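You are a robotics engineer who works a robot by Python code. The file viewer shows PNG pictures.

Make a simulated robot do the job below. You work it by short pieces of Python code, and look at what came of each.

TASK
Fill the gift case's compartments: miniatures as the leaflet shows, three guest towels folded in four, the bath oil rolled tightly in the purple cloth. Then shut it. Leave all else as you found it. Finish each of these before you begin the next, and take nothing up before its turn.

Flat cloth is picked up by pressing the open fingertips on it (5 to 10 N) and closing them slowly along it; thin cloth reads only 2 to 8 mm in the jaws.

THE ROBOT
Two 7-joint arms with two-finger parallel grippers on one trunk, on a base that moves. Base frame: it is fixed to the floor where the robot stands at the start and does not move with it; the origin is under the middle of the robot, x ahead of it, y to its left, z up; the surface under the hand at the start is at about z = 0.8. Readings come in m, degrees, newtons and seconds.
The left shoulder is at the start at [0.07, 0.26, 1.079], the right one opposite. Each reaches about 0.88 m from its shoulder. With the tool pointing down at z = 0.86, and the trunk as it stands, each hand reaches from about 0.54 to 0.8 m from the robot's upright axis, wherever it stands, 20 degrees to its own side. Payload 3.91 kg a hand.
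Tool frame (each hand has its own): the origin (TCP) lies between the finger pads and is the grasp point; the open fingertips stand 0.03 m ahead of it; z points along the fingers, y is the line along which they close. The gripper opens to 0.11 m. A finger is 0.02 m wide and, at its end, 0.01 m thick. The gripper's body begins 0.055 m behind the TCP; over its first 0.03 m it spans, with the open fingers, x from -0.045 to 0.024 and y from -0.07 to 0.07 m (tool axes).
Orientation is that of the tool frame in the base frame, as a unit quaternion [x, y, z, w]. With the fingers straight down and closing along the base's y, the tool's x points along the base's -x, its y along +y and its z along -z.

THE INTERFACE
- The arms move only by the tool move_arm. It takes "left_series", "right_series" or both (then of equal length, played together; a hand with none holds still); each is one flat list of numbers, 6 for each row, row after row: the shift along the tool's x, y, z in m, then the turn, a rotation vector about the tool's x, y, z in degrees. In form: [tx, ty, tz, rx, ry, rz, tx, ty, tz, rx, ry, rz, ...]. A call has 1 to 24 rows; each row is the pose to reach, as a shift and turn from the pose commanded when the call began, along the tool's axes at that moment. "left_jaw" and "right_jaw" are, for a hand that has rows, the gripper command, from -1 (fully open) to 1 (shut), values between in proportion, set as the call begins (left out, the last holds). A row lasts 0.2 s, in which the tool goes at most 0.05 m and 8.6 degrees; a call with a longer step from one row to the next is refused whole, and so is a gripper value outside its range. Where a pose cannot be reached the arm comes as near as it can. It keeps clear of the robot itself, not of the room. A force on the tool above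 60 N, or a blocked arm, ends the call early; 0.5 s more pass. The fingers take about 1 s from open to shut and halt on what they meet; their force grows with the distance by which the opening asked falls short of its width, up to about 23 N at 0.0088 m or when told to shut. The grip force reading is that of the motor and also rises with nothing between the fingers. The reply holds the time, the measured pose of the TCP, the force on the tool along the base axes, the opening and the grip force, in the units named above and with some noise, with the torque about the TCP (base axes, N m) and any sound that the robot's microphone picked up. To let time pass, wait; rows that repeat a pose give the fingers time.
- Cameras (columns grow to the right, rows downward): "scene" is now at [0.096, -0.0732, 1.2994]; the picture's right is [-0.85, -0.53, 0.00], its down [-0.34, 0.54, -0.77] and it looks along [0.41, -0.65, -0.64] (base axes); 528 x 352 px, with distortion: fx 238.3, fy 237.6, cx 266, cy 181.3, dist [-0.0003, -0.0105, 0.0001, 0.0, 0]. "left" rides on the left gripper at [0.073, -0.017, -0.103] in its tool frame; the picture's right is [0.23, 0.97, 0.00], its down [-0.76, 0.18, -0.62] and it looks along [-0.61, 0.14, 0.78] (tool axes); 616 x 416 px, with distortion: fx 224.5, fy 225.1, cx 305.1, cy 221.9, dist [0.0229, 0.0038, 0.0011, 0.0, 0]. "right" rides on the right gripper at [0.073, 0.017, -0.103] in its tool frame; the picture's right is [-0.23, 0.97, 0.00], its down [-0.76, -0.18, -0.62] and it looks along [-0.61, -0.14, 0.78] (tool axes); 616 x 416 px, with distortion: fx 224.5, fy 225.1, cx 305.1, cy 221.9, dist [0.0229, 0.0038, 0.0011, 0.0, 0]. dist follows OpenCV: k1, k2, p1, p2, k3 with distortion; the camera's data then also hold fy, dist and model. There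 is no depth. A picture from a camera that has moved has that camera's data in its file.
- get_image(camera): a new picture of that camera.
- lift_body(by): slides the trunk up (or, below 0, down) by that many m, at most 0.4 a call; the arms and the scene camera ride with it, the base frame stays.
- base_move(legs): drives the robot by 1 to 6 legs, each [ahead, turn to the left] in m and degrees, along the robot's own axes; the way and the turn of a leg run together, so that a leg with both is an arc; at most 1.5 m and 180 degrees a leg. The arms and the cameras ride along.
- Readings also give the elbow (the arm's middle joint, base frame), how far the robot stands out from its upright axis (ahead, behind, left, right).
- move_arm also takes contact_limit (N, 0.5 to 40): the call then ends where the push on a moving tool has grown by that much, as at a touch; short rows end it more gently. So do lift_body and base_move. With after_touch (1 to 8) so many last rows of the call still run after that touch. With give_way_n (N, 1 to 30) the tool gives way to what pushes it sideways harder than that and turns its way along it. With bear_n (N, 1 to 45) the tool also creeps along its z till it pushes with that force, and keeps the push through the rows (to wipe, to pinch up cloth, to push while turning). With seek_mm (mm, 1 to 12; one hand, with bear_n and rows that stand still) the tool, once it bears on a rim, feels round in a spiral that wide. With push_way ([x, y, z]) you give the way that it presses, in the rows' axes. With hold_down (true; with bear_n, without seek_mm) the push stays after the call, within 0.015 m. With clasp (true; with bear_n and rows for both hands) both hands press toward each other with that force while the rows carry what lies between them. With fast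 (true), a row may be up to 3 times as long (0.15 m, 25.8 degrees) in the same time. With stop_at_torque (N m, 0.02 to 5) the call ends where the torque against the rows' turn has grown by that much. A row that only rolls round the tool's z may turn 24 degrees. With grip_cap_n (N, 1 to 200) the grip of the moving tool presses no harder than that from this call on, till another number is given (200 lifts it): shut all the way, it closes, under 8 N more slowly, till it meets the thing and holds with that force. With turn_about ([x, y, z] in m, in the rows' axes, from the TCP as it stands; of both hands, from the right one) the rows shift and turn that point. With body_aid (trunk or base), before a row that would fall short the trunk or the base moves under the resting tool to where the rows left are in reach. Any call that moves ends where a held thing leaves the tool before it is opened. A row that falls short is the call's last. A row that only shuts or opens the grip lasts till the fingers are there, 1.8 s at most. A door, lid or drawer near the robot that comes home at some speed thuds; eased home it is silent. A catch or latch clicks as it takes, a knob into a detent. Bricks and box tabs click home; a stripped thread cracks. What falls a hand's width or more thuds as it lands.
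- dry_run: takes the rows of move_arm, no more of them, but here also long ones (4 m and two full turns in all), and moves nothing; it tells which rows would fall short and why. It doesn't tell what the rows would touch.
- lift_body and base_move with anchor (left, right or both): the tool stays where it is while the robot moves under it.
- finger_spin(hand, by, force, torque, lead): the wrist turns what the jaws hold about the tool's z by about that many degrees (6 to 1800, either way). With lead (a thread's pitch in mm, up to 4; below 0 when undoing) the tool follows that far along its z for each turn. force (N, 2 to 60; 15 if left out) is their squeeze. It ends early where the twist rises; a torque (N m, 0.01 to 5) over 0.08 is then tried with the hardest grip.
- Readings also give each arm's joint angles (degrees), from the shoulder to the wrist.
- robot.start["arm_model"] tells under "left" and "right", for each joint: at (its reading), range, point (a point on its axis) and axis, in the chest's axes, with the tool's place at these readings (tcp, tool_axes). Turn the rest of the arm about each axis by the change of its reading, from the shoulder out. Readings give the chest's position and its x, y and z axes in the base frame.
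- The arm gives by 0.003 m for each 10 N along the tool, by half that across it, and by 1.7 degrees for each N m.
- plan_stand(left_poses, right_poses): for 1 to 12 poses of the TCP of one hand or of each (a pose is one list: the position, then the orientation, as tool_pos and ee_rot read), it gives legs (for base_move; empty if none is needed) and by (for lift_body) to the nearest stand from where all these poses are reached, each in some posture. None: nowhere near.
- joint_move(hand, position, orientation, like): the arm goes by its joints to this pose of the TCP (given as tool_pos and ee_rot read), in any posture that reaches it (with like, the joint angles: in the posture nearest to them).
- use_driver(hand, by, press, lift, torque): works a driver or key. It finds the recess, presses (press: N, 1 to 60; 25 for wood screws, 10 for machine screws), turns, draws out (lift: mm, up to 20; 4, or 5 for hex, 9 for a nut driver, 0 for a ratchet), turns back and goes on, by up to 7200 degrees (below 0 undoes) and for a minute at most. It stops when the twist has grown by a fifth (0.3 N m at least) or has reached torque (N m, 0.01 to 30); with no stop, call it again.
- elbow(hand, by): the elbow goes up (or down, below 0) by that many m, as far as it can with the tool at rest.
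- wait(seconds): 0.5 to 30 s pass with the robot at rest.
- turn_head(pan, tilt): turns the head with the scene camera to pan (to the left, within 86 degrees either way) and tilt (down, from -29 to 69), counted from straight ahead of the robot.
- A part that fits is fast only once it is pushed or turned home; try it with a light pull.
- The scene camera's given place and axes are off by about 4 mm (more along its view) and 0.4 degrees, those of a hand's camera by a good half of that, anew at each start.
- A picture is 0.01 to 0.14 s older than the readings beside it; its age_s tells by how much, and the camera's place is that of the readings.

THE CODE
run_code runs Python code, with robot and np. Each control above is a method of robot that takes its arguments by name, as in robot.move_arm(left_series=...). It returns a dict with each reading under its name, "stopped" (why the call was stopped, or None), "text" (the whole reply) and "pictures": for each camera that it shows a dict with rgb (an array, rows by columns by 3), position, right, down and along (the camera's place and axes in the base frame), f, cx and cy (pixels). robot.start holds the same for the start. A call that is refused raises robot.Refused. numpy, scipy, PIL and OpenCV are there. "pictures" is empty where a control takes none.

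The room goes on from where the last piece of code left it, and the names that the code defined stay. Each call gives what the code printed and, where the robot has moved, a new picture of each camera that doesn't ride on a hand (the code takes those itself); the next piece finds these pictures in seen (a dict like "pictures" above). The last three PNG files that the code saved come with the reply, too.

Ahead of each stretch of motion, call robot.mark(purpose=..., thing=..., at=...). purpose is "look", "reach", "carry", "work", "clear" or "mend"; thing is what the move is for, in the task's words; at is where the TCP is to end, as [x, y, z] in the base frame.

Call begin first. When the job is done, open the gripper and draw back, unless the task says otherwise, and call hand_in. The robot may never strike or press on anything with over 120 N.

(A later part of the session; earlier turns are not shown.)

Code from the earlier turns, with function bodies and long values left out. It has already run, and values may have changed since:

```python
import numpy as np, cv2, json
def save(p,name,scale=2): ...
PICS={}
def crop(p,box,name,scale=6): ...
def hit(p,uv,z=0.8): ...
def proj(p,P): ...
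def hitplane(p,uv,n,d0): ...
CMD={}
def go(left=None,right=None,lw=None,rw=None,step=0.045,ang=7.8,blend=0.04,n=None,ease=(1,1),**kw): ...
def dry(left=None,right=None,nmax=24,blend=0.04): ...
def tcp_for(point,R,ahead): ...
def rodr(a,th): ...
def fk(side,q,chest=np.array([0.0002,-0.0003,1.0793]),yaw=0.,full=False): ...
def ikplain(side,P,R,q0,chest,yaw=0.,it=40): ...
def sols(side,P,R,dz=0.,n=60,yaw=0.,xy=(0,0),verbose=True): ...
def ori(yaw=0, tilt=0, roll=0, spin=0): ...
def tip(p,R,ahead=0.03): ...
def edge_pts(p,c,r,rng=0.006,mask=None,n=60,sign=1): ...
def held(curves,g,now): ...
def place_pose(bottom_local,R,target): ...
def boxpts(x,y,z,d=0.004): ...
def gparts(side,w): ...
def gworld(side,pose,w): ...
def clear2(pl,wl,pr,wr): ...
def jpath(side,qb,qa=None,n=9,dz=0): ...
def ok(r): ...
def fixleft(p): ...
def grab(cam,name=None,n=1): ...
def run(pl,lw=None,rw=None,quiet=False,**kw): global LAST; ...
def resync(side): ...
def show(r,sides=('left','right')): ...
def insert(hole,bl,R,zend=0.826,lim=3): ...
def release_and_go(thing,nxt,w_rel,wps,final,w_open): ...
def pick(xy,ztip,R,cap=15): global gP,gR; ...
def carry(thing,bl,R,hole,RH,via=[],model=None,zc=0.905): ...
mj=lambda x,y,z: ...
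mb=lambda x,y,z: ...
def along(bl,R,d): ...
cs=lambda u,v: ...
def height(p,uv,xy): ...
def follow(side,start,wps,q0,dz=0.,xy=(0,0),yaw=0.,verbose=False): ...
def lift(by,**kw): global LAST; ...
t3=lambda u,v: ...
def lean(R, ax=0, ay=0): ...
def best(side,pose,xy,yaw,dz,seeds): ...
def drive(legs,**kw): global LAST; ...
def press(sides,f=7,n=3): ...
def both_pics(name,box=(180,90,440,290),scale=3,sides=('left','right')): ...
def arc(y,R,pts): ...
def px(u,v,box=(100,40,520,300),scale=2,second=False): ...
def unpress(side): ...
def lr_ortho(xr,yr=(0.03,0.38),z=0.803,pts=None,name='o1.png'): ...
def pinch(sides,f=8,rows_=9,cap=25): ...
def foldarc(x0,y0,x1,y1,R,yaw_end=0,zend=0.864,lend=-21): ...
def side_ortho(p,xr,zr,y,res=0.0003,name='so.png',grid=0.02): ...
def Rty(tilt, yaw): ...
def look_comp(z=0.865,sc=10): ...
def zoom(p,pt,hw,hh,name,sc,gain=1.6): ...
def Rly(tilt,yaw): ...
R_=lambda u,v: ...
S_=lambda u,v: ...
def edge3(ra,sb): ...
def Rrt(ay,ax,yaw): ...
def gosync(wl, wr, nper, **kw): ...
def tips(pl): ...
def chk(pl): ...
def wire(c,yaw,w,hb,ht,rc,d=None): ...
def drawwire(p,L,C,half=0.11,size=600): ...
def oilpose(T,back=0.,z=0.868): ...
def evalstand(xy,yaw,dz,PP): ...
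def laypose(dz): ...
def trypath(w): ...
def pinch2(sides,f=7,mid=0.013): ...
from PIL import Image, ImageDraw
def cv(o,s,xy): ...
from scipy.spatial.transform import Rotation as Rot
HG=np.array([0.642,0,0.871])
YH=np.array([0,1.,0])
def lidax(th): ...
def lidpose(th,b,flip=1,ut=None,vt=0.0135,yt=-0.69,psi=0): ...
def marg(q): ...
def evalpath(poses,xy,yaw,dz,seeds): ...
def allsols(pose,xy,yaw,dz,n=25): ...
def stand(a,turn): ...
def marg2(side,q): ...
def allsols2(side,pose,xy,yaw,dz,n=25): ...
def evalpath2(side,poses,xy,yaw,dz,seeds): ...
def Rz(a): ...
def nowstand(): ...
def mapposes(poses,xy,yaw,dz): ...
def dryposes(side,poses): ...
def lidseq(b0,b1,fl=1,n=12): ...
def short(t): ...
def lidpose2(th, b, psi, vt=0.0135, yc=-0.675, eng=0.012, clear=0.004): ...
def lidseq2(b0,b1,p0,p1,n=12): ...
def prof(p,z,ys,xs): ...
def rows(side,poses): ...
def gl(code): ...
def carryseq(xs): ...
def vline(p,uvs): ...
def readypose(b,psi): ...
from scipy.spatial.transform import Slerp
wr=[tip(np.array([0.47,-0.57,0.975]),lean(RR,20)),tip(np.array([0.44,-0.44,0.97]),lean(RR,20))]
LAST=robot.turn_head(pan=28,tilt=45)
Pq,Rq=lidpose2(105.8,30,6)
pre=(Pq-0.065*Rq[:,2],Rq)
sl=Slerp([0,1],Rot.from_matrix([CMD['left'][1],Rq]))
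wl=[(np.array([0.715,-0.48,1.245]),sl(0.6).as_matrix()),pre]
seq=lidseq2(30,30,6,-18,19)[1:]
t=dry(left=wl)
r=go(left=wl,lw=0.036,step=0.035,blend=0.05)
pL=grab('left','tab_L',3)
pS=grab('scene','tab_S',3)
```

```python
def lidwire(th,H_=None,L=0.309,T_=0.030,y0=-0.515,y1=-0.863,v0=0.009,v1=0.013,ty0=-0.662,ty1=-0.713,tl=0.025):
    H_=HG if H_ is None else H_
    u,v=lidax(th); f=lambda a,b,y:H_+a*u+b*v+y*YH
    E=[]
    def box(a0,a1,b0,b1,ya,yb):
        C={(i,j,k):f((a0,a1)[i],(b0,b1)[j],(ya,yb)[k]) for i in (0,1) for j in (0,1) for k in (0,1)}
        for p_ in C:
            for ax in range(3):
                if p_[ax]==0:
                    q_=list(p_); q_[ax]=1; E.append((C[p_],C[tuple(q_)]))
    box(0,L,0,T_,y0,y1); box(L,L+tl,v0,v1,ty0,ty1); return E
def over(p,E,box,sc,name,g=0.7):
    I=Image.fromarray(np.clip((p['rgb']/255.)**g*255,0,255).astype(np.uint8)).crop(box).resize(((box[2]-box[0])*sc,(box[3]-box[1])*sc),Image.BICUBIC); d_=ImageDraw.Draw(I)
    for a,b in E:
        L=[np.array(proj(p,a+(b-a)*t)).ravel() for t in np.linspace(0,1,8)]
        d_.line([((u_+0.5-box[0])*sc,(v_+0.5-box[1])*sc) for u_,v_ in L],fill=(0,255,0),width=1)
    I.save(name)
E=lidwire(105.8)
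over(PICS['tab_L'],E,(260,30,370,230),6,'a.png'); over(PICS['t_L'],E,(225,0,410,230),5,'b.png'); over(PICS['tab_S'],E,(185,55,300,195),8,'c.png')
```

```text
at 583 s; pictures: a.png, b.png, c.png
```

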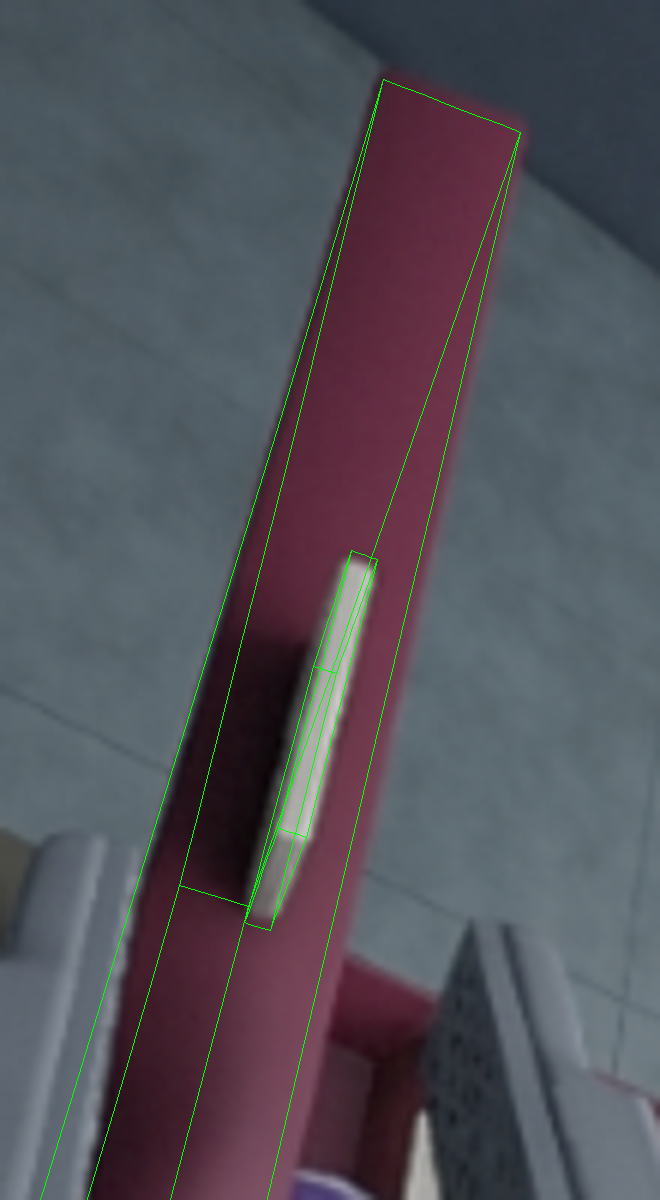

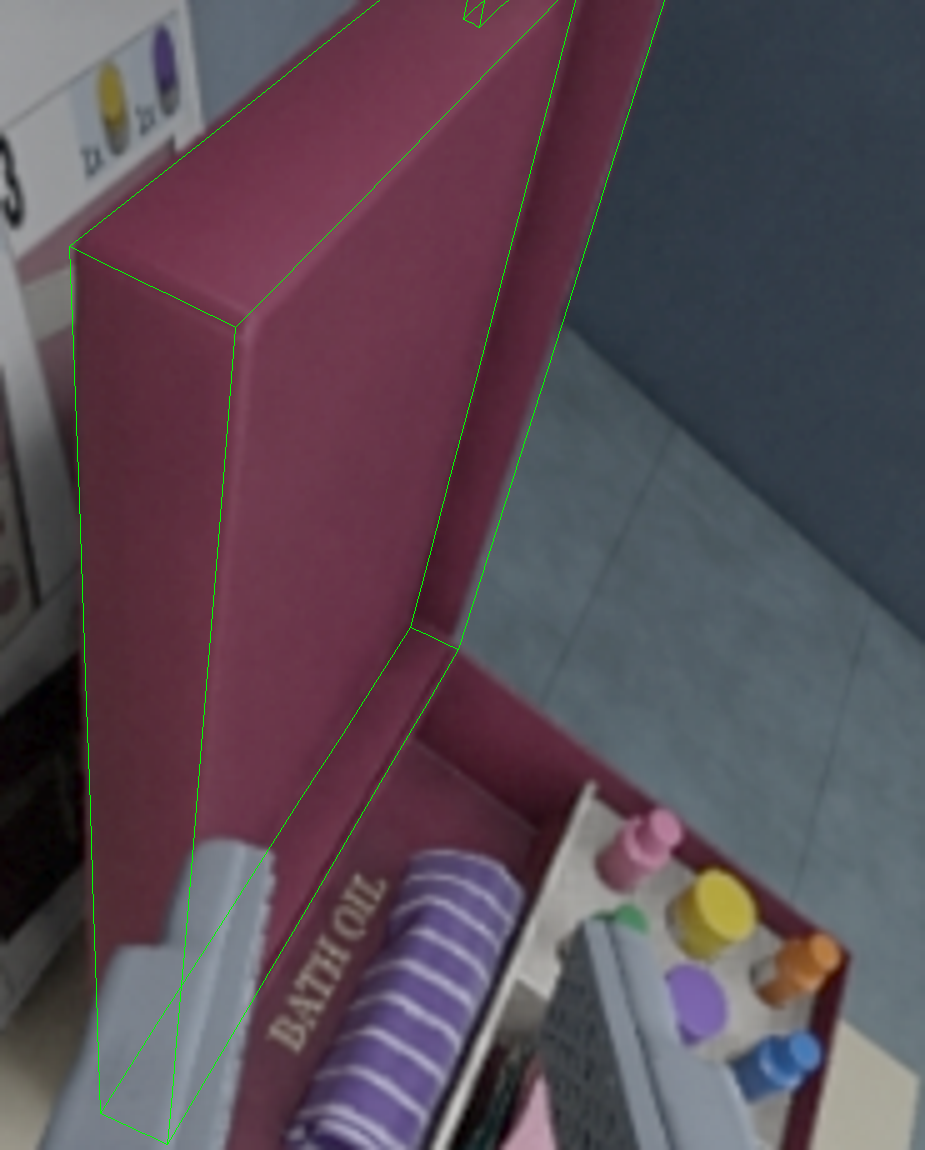

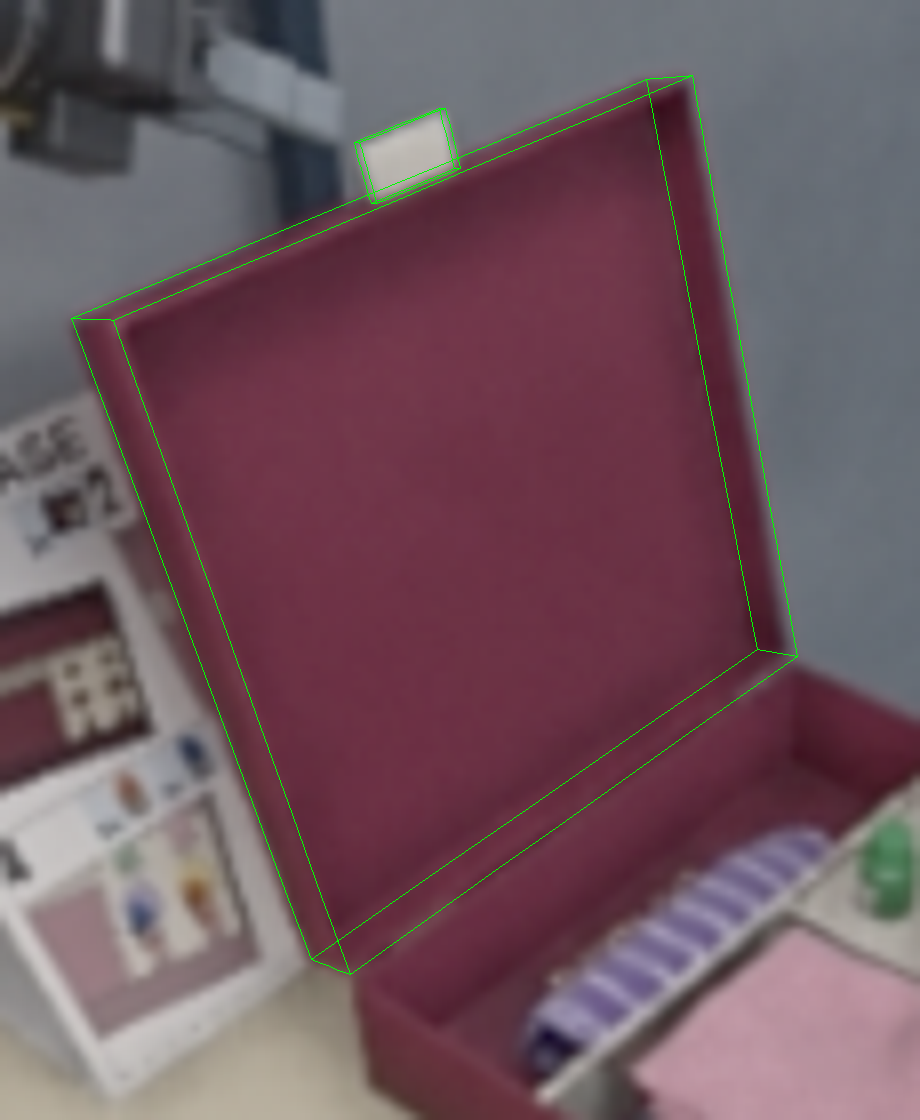

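```python
HG=np.array([0.6435,0,0.8705]); TH0=105.5
def LP(th,dv=0.0):
    psi=-15+21*min(max(th,0),TH0)/TH0
    return lidpose2(th,30,psi,vt=0.011+dv,clear=0.0045)
for n_ in (22,):
    print(dryposes('left',[LP(t) for t in np.linspace(TH0,-1,n_)]))
r=go(left=[LP(TH0)],lw=0.02,step=0.02)
pL=grab('left','tab_L2',2); pS=grab('scene','tab_S2',2); crop(pL,(230,100,390,280),'a.png',5); zoom(pS,np.array([0.74,-0.67,1.19]),40,30,'b.png',10,1.2)
print(LAST['left_contact_force'])
```

```text
every row is in reach
t=584.3 stopped=None
  left [ 0.7426 -0.6607  1.1939] err [-0.2  0.4  1.1] 0.2deg F [0.7, 0.9, 3.6] w 0.0195 g 0.1 q [ 100   48 -104   44  -29   22  -74]
  > stops so far: 1
[0.7, 0.9, 3.6]
at 584 s; pictures: scene, a.png, b.png
```

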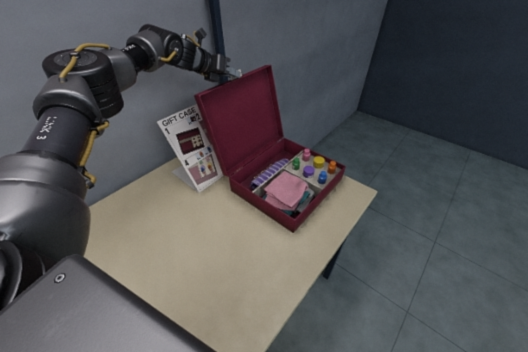

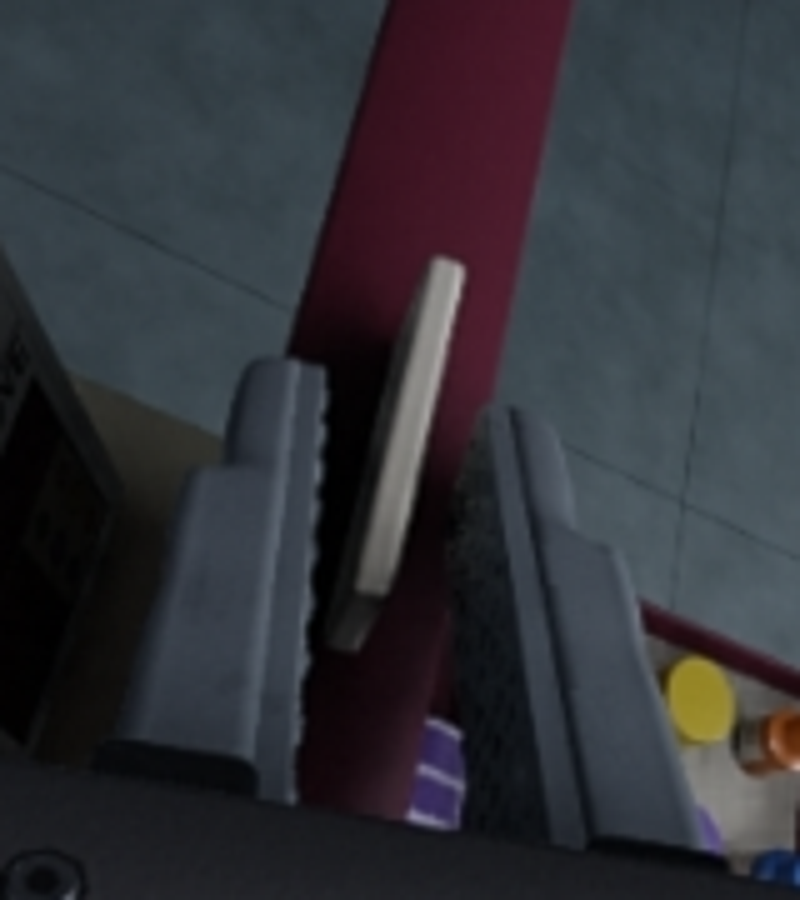

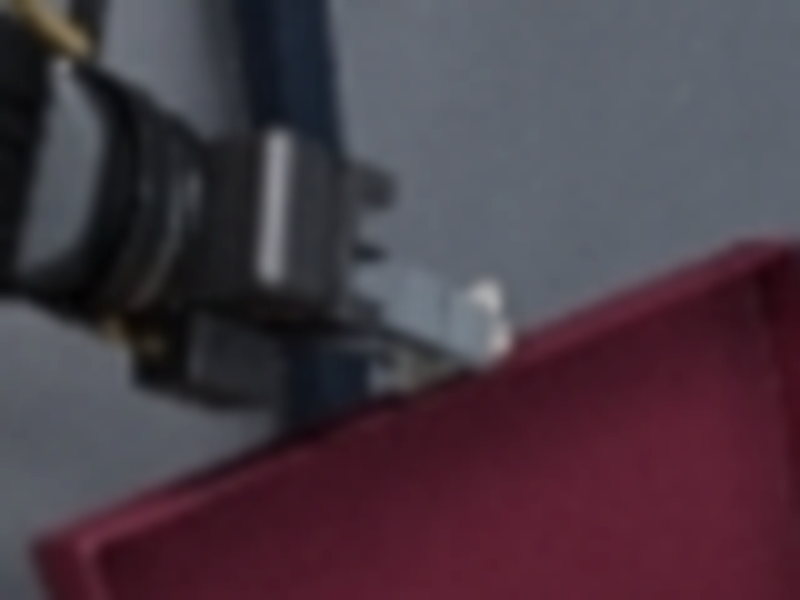

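```python
def LP(th,dv=0.0):
    psi=-15+21*min(max(th,0),TH0)/TH0
    return lidpose2(th,30,psi,vt=0.011+dv,clear=0.0085)
robot.mark(purpose='work',thing="gift case's lid",at=[float(v) for v in LP(0)[0]])
pl={'left':[LP(t) for t in (105.3,104.5,103.5,102.5,101.5,100.5,99.5)]}
r=run(pl,lw=0.014,contact_limit=7)
pL=grab('left','tab_L3',2); pS=grab('scene','tab_S3',2); crop(pL,(230,100,390,280),'a.png',5)
over(pS,lidwire(100.4,L=0.312),(185,55,360,245),5,'b.png')
```

```text
t=586.3 stopped=None
  left [ 0.7092 -0.6609  1.2054] err [-0.3  0.2  0. ] 0.2deg F [0.8, 0.1, 0.7] w 0.0139 g 0.3 q [ 102   51 -104   57  -30   12  -75]
  > stops so far: 1
at 586 s; pictures: scene, a.png, b.png
```

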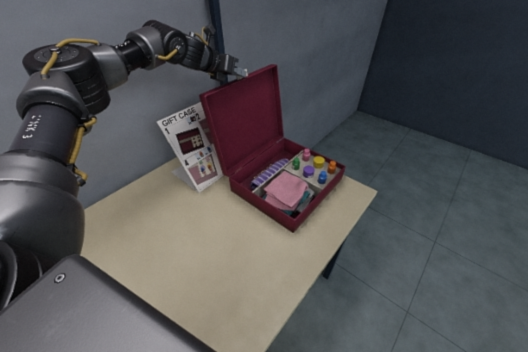

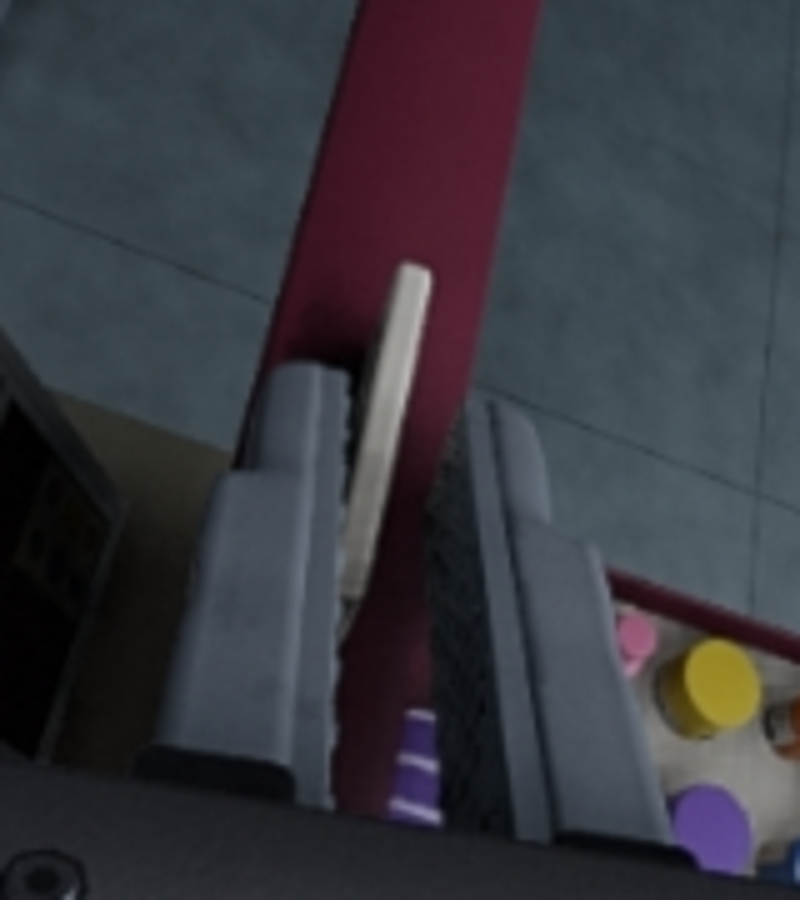

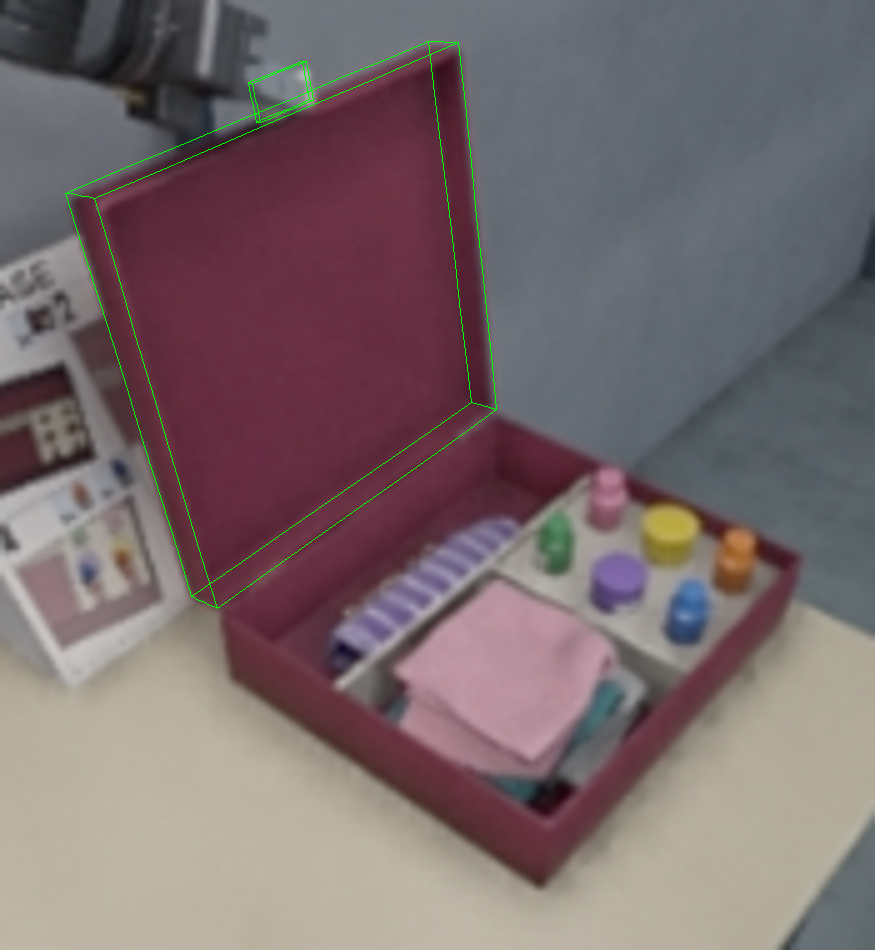

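```python
ths=[98,95.5,92,88,84,80,76,71.5,67,62.5,58,54,50,47,45]
pl={'left':[LP(t) for t in ths]}
print(dryposes('left',[LP(t) for t in ths+list(np.linspace(40,-1,9))]))
r=run(pl)
pL=grab('left','tab_L4',2); pS=grab('scene','tab_S4',2); crop(pL,(230,100,390,280),'a.png',5)
over(pS,lidwire(44.3,L=0.312),(185,55,360,245),5,'b.png')
```

```text
every row is in reach
t=589.8 stopped=None
  left [ 0.4102 -0.6606  1.12  ] err [-0.9  0.5 -0.6] 0.1deg F [-1.0, 0.2, 0.9] w 0.0139 g 0.3 q [ 104   26 -118   98  -45  -53  -74]
  > stops so far: 1
at 590 s; pictures: scene, a.png, b.png
```

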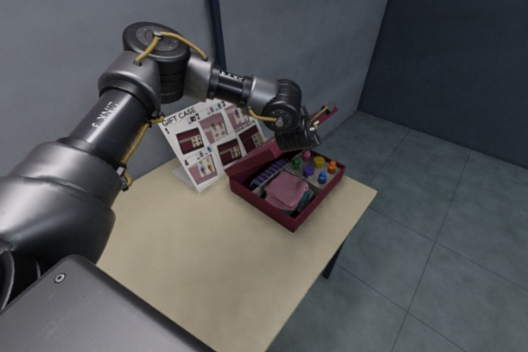

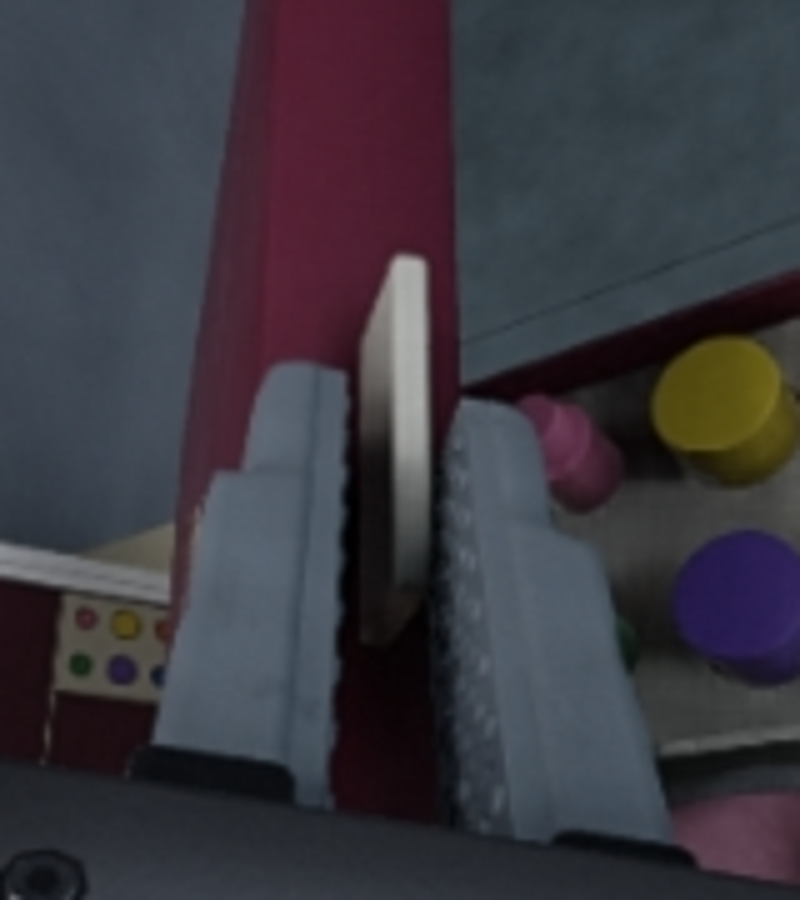

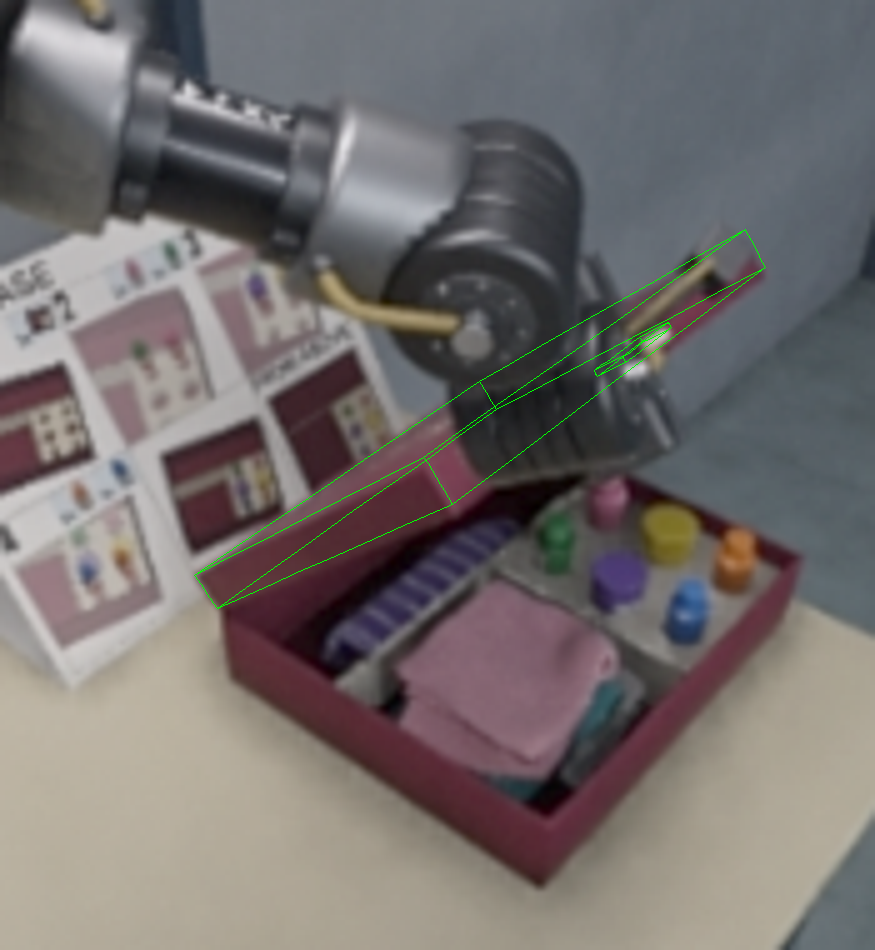

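```python
pL=PICS['tab_L4']; pS=PICS['tab_S4']
I=np.clip((pL['rgb']/255.)**0.65*255,0,255).astype(np.uint8); Image.fromarray(I).resize((1232,832),Image.BICUBIC).save('a.png')
Image.fromarray(I).crop((90,90,280,270)).resize((1140,1080),Image.BICUBIC).save('b.png')
crop(pS,(150,90,280,200),'c.png',9)
```

```text
at 590 s; pictures: a.png, b.png, c.png
```

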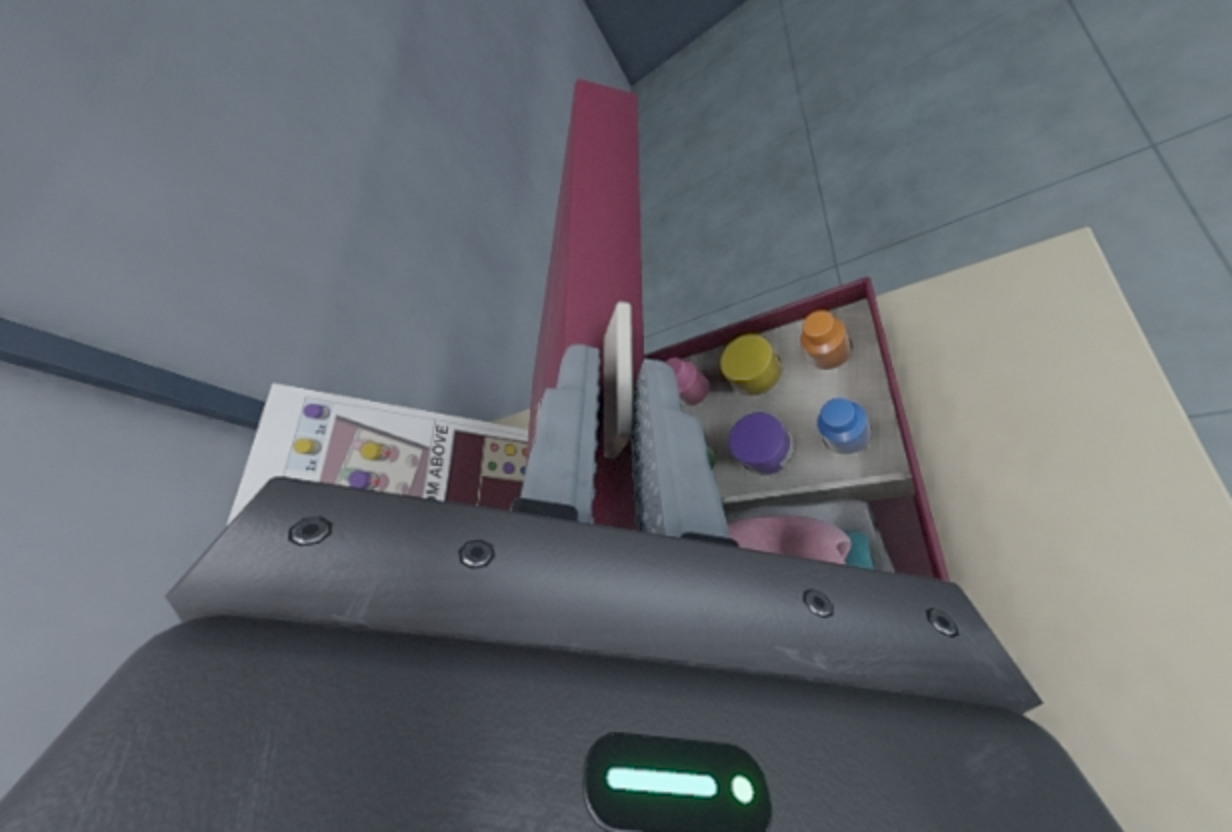

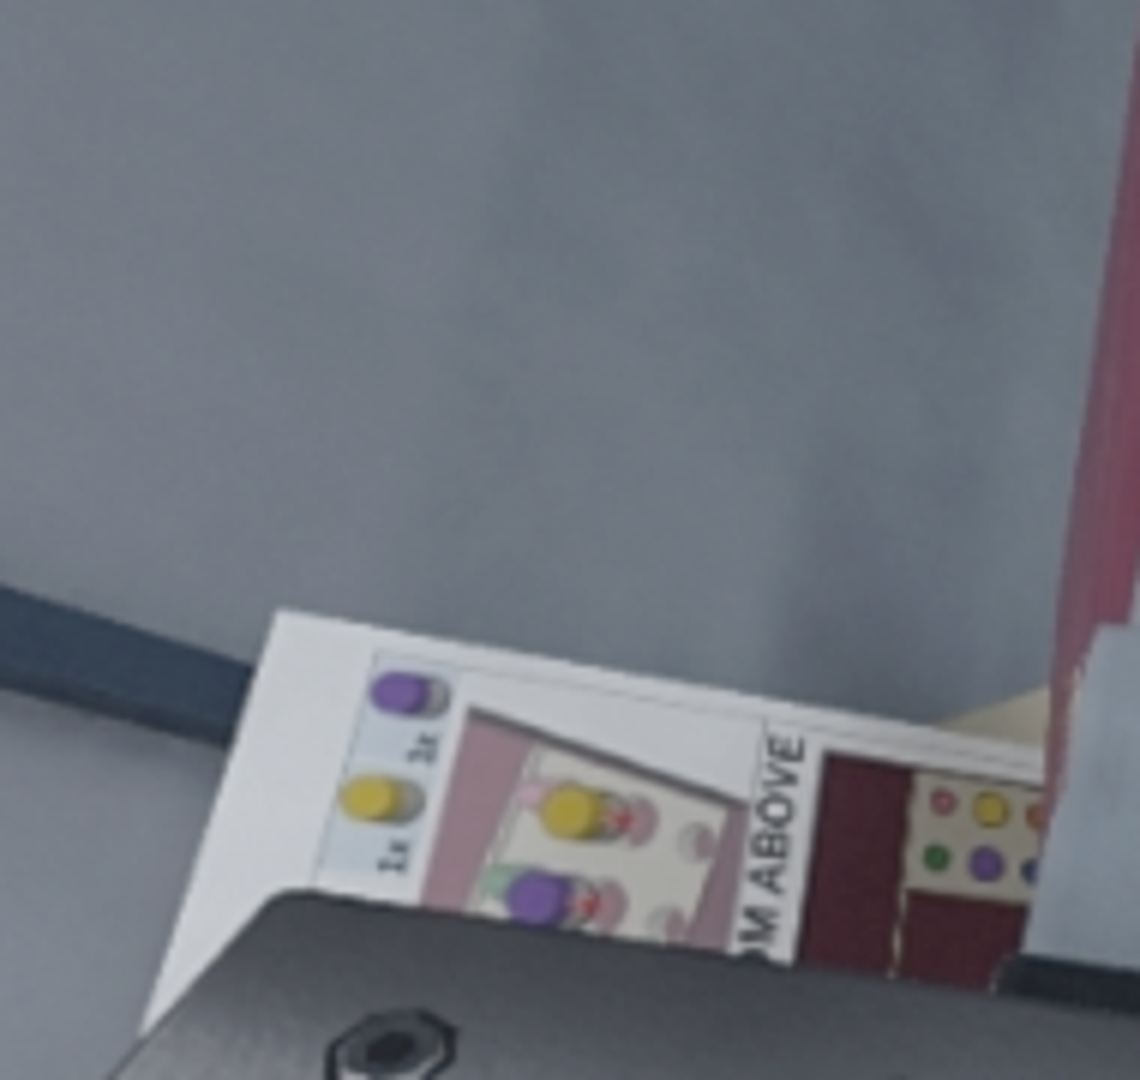

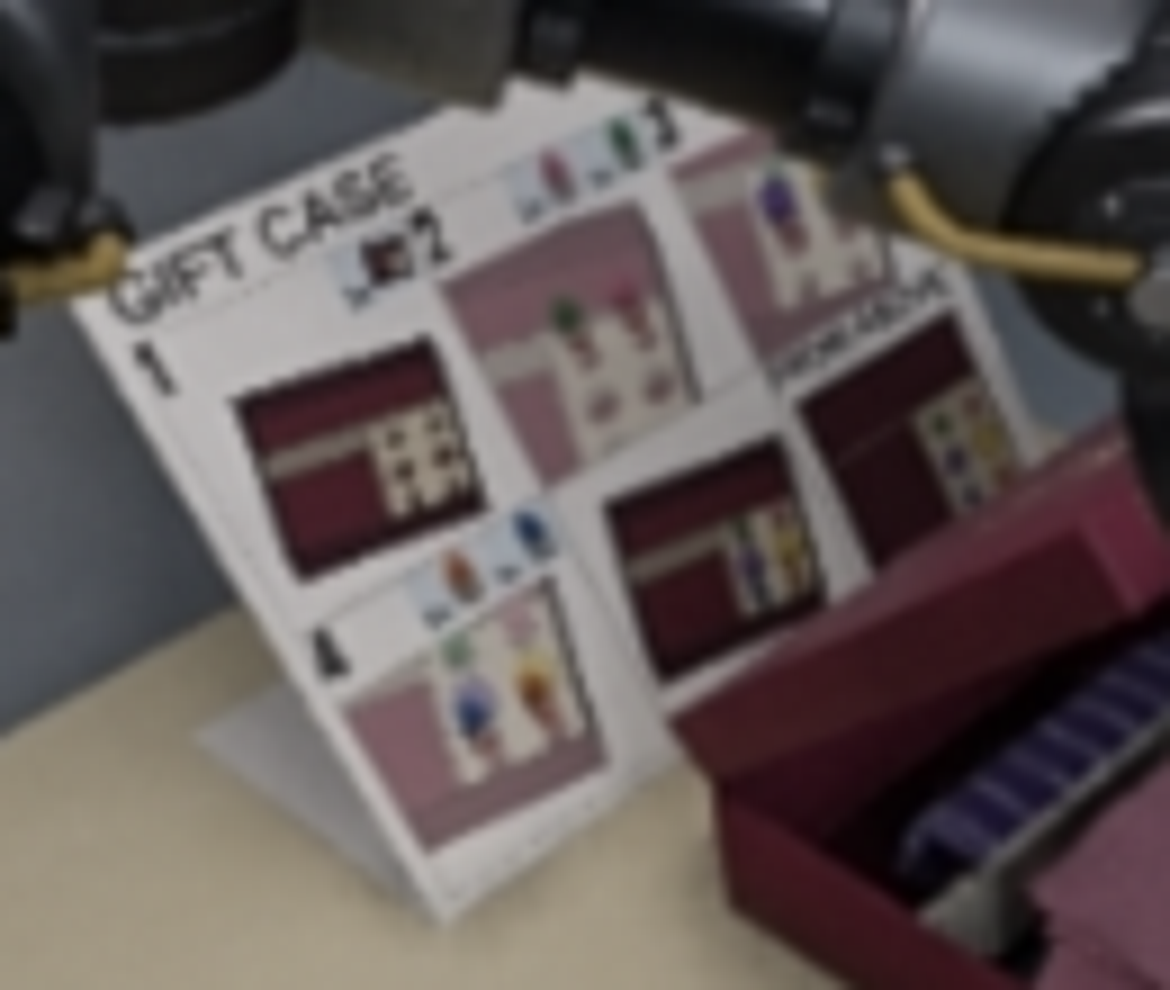

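```python
ths=[43,39.5,35.5,31,26.5,22,18,14.5,11.5,9,7,5.5,4.5]
print(dryposes('left',[LP(t) for t in ths+[3,1.5,0,-1]]))
r=run({'left':[LP(t) for t in ths]})
pL=grab('left','tab_L5',2); pS=grab('scene','tab_S5',2)
I=np.clip((pL['rgb']/255.)**0.7*255,0,255).astype(np.uint8); Image.fromarray(I).resize((1232,832),Image.BICUBIC).save('a.png')
over(pS,lidwire(4.3,L=0.312),(205,115,365,245),6,'b.png')
```

```text
every row is in reach
t=592.8 stopped=None
  left [ 0.3047 -0.661   0.9114] err [ 0.2  0.4 -0.2] 0.2deg F [0.5, 1.0, 0.2] w 0.0139 g 0.3 q [  78   -5 -131   63  -55  -70  -86]
  > stops so far: 1
at 593 s; pictures: scene, a.png, b.png
```

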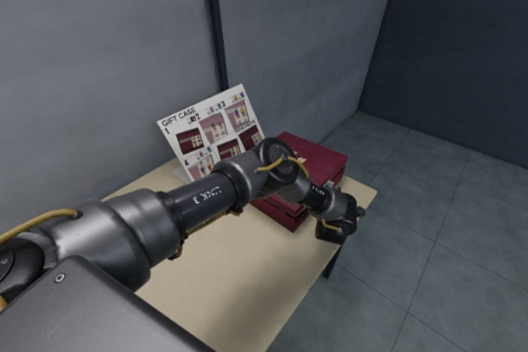

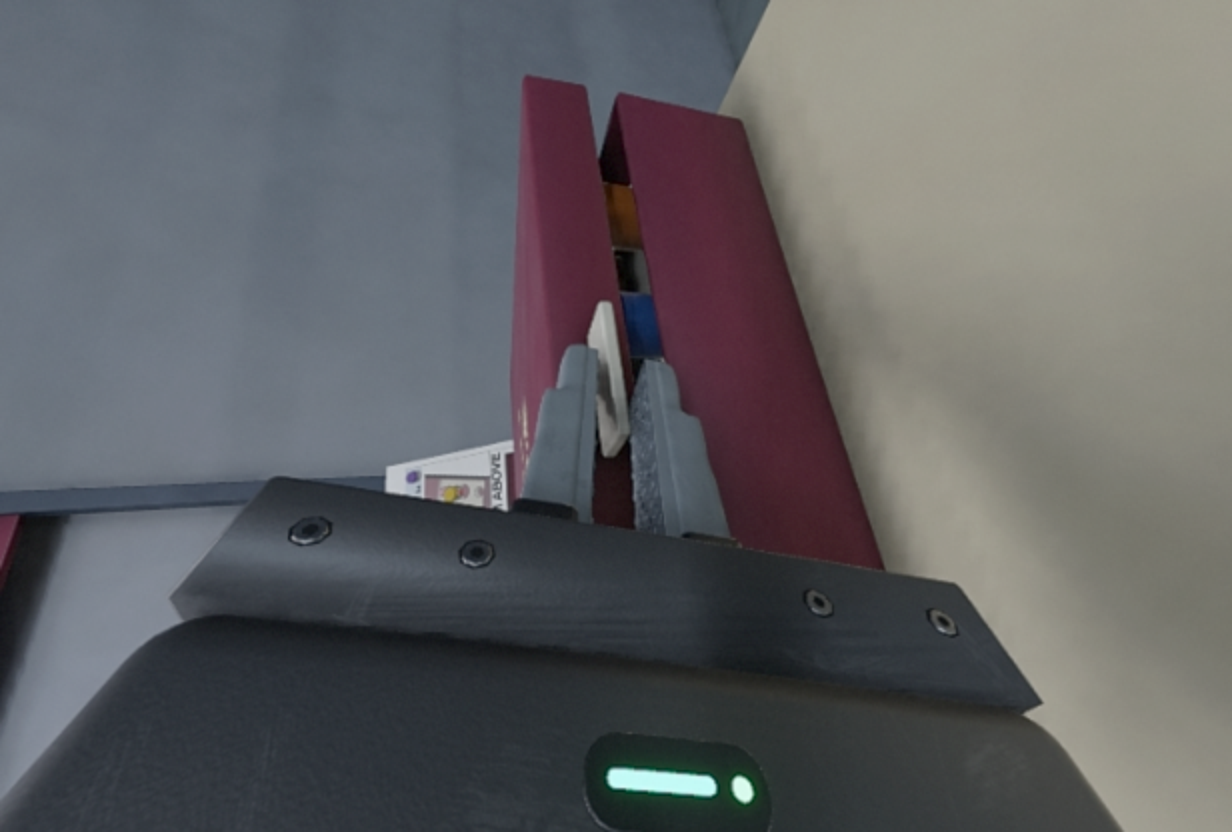

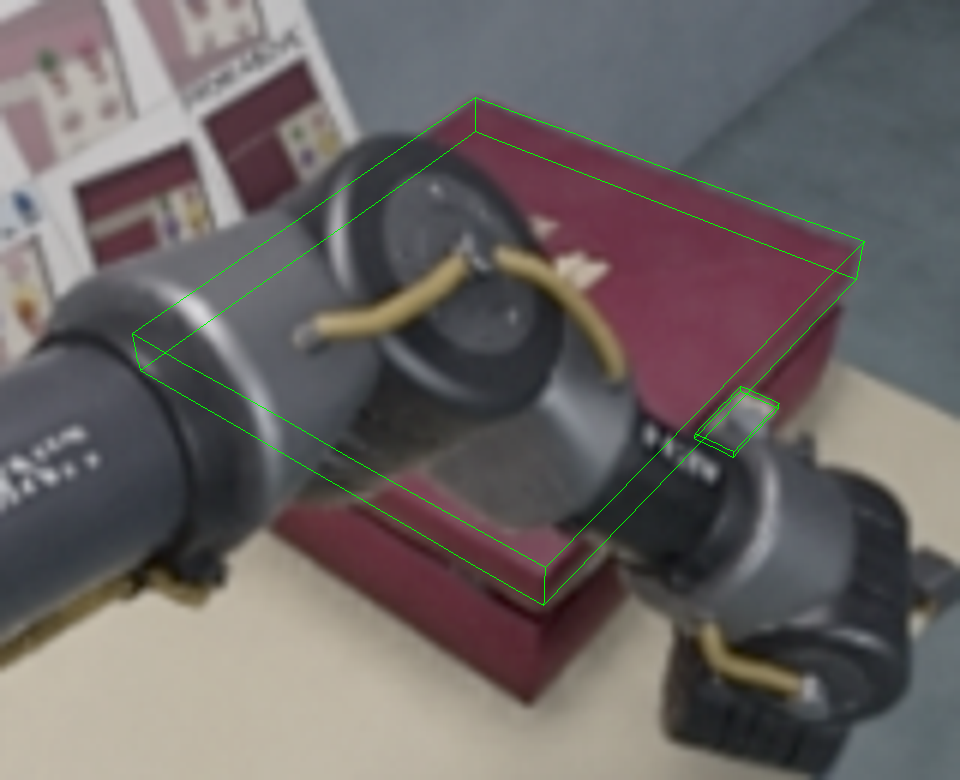

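```python
ths=[3.7,2.8,2.0,1.3,0.7,0.2,-0.2,-0.6,-1.0,-1.4]
r=run({'left':[LP(t) for t in ths]},contact_limit=5)
print(r['text'])
pL=grab('left','tab_L6',3); pS=grab('scene','tab_S6',2)
I=np.clip((pL['rgb']/255.)**0.7*255,0,255).astype(np.uint8); Image.fromarray(I).crop((230,20,450,300)).resize((880,1120),Image.BICUBIC).save('a.png')
for t in (0,-0.5,-1): print(t,LP(t)[0])
```

```text
t=594.6 stopped=stopped in row 7 (left hand): the force on the tool changed by as much as was asked; the commanded pose now lies on the row's line, as far along as the tool got
  left [ 0.3024 -0.6612  0.8925] err [0. 0. 0.] 0.0deg F [0.2, 0.9, 3.1] w 0.0139 g 1.3 q [  74   -6 -132   58  -51  -71  -94]
  > heard: thud
  > stops so far: 1
time: 594.6
left_tool_pos: [0.3024, -0.6612, 0.8925]
left_ee_rot: [-0.158, 0.766, -0.589, 0.203]
left_contact_force: [0.2, 0.9, 3.1]
left_moment: [0.18, 0.15, -0.08]
left_gripper_width: 0.0139
left_grasp_force: 1.3
left_joint angles: [74.5, -6.4, -132.2, 58.5, -51.2, -71.3, -93.7]
left_elbow: [0.326, -0.373, 1.165]
right_tool_pos: [-0.3281, -0.4539, 0.9979]
right_ee_rot: [-0.079, 0.982, -0.172, 0.012]
right_contact_force: [-0.2, -0.7, -0.1]
right_moment: [0.12, -0.03, 0.02]
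right_gripper_width: 0.0696
right_grasp_force: 0.2
right_joint angles: [93.5, 86.3, -102.6, 137.4, -71.3, -22.5, 51.0]
right_elbow: [-0.55, -0.262, 1.281]
left joints allow a turn about the tool's z of: [90.0, -360.0]
trunk travel left (down, up): [-0.794, 0.146]
robot x, y, heading: [0.0459, -0.0032, -77.4]
stands out: [0.74, 0.28, 0.32, 0.71]
chest position: [0.0431, -0.0013, 1.2844]
chest axes: [[0.2184, -0.9759, -0.0001], [0.9759, 0.2184, 0.0002], [-0.0002, -0.0002, 1.0]]
head pan, tilt: [28.0, 45.0]
heard: thud
stops so far: 1
stopped in row 7 (left hand): the force on the tool changed by as much as was asked; the commanded pose now lies on the row's line, as far along as the tool got
0 [ 0.3023 -0.6615  0.8851]
-0.5 [ 0.3022 -0.6615  0.8821]
-1 [ 0.3021 -0.6615  0.8792]
at 595 s; pictures: scene, a.png
```

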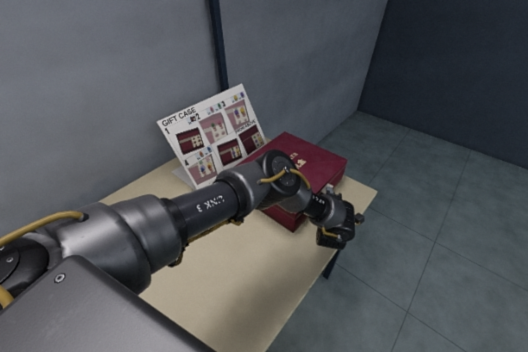

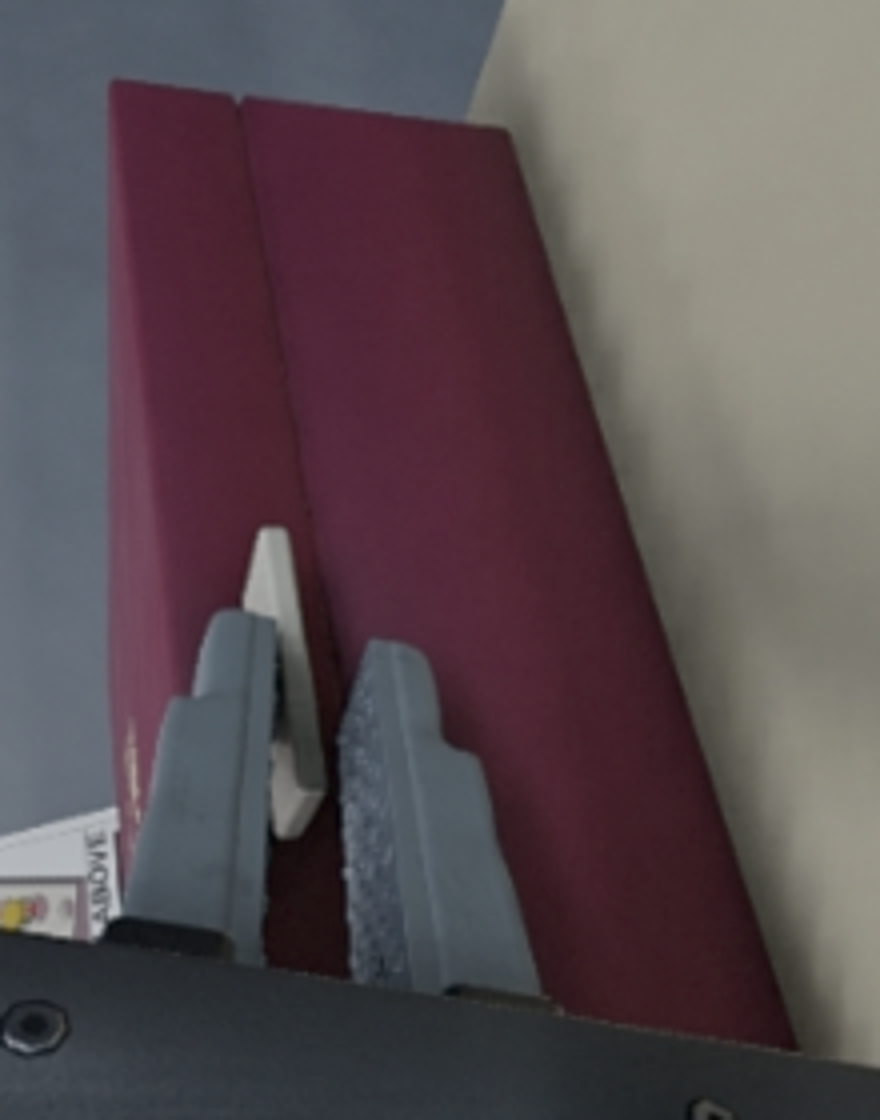

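```python
p=PICS['tab_L6']; XN=np.array([1.,0,0])
for n_,xy in dict(top_far=(111,79),seam_far=(239,100),bot_far=(509,127),seam_mid=(305,490),seam_near=(338,680),bot_near=(800,1050),topedge_mid=(170,620),tab_farwall=(243,600),tab_nearwall_top=(272,760)).items():
    uv=cv((230,20),4,xy); print(n_,np.round(hitplane(p,uv,XN,0.333),4))
for xy in [(509,127),(800,1050)]: print('on table',np.round(hit(p,cv((230,20),4,xy),0.8),4))
# front face as a flat picture
ys=np.arange(-0.62,-0.88,-0.0002); zs=np.arange(0.92,0.79,-0.0002)
Y_,Z_=np.meshgrid(ys,zs); P_=np.c_[np.full(Y_.size,0.333),Y_.ravel(),Z_.ravel()]
uv=np.array(proj(p,P_)).reshape(-1,2)
import cv2
o=cv2.remap(np.clip((p['rgb']/255.)**0.6*255,0,255).astype(np.uint8),uv[:,0].reshape(Y_.shape).astype(np.float32),uv[:,1].reshape(Y_.shape).astype(np.float32),cv2.INTER_CUBIC)
I=Image.fromarray(o); d_=ImageDraw.Draw(I)
for z in np.arange(0.80,0.92,0.01): d_.line([(1270,(0.92-z)/0.0002),(1300,(0.92-z)/0.0002)],fill=(255,255,0)); d_.text((1240,(0.92-z)/0.0002-5),'%.2f'%z,fill=(255,255,0))
I.save('a.png')
```

```text
top_far [ 0.333  -0.8535  0.9058]
seam_far [ 0.333  -0.8521  0.8755]
bot_far [ 0.333  -0.8545  0.8035]
seam_mid [ 0.333  -0.7379  0.8756]
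seam_near [ 0.333  -0.6944  0.8755]
bot_near [ 0.333  -0.6179  0.802 ]
topedge_mid [ 0.333  -0.7078  0.9057]
tab_farwall [ 0.333  -0.712   0.8915]
tab_nearwall_top [ 0.333  -0.6788  0.8902]
on table [ 0.3373 -0.8615  0.8   ]
on table [ 0.3354 -0.6179  0.8   ]
at 595 s; pictures: a.png
```

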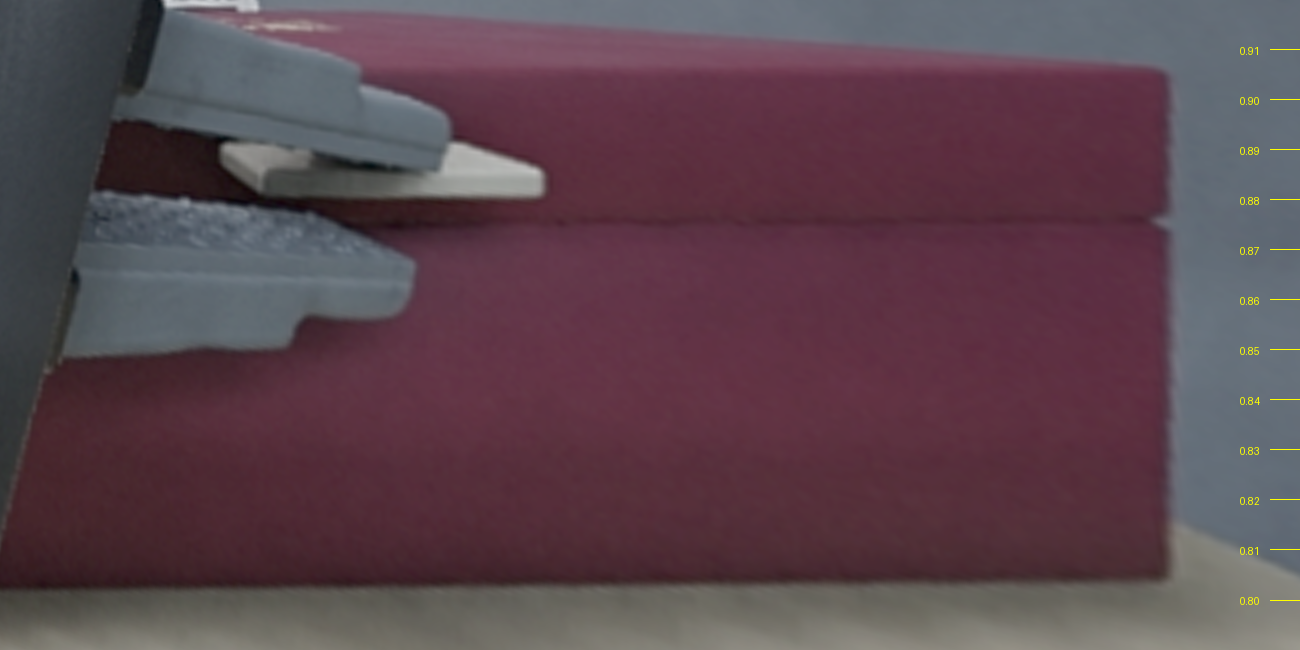

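```python
P0_,R0_=CMD['left']
r=run({'left':[(P0_+np.array([0,0,-d_]),R0_) for d_ in (0.001,0.002,0.003,0.004,0.005,0.006)]},contact_limit=10)
pL=grab('left','tab_L7',3); p=pL
uv=np.array(proj(p,P_)).reshape(-1,2)
o2=cv2.remap(np.clip((p['rgb']/255.)**0.6*255,0,255).astype(np.uint8),uv[:,0].reshape(Y_.shape).astype(np.float32),uv[:,1].reshape(Y_.shape).astype(np.float32),cv2.INTER_CUBIC)
Image.fromarray(np.vstack([o,o2])).save('a.png')
for im in (o,o2):
    g=im[:,700:1000].astype(float).mean((1,2)); 
    print('seam z',round(0.92-0.0002*(150+np.argmin(g[150:300])),4),'bottom z',round(0.92-0.0002*(520+np.argmax(np.diff(g[520:640]))),4))
```

```text
t=596.7 stopped=stopped in row 6 (left hand): the force on the tool changed by as much as was asked; the commanded pose now lies on the row's line, as far along as the tool got
  left [ 0.3017 -0.6615  0.8917] err [0. 0. 0.] 0.6deg F [-0.6, 1.0, 5.9] w 0.0145 g 3.1 q [  74   -6 -132   58  -49  -72  -96]
  > stops so far: 1
seam z 0.876 bottom z 0.8034
seam z 0.8762 bottom z 0.8036
at 597 s; pictures: scene, a.png
```

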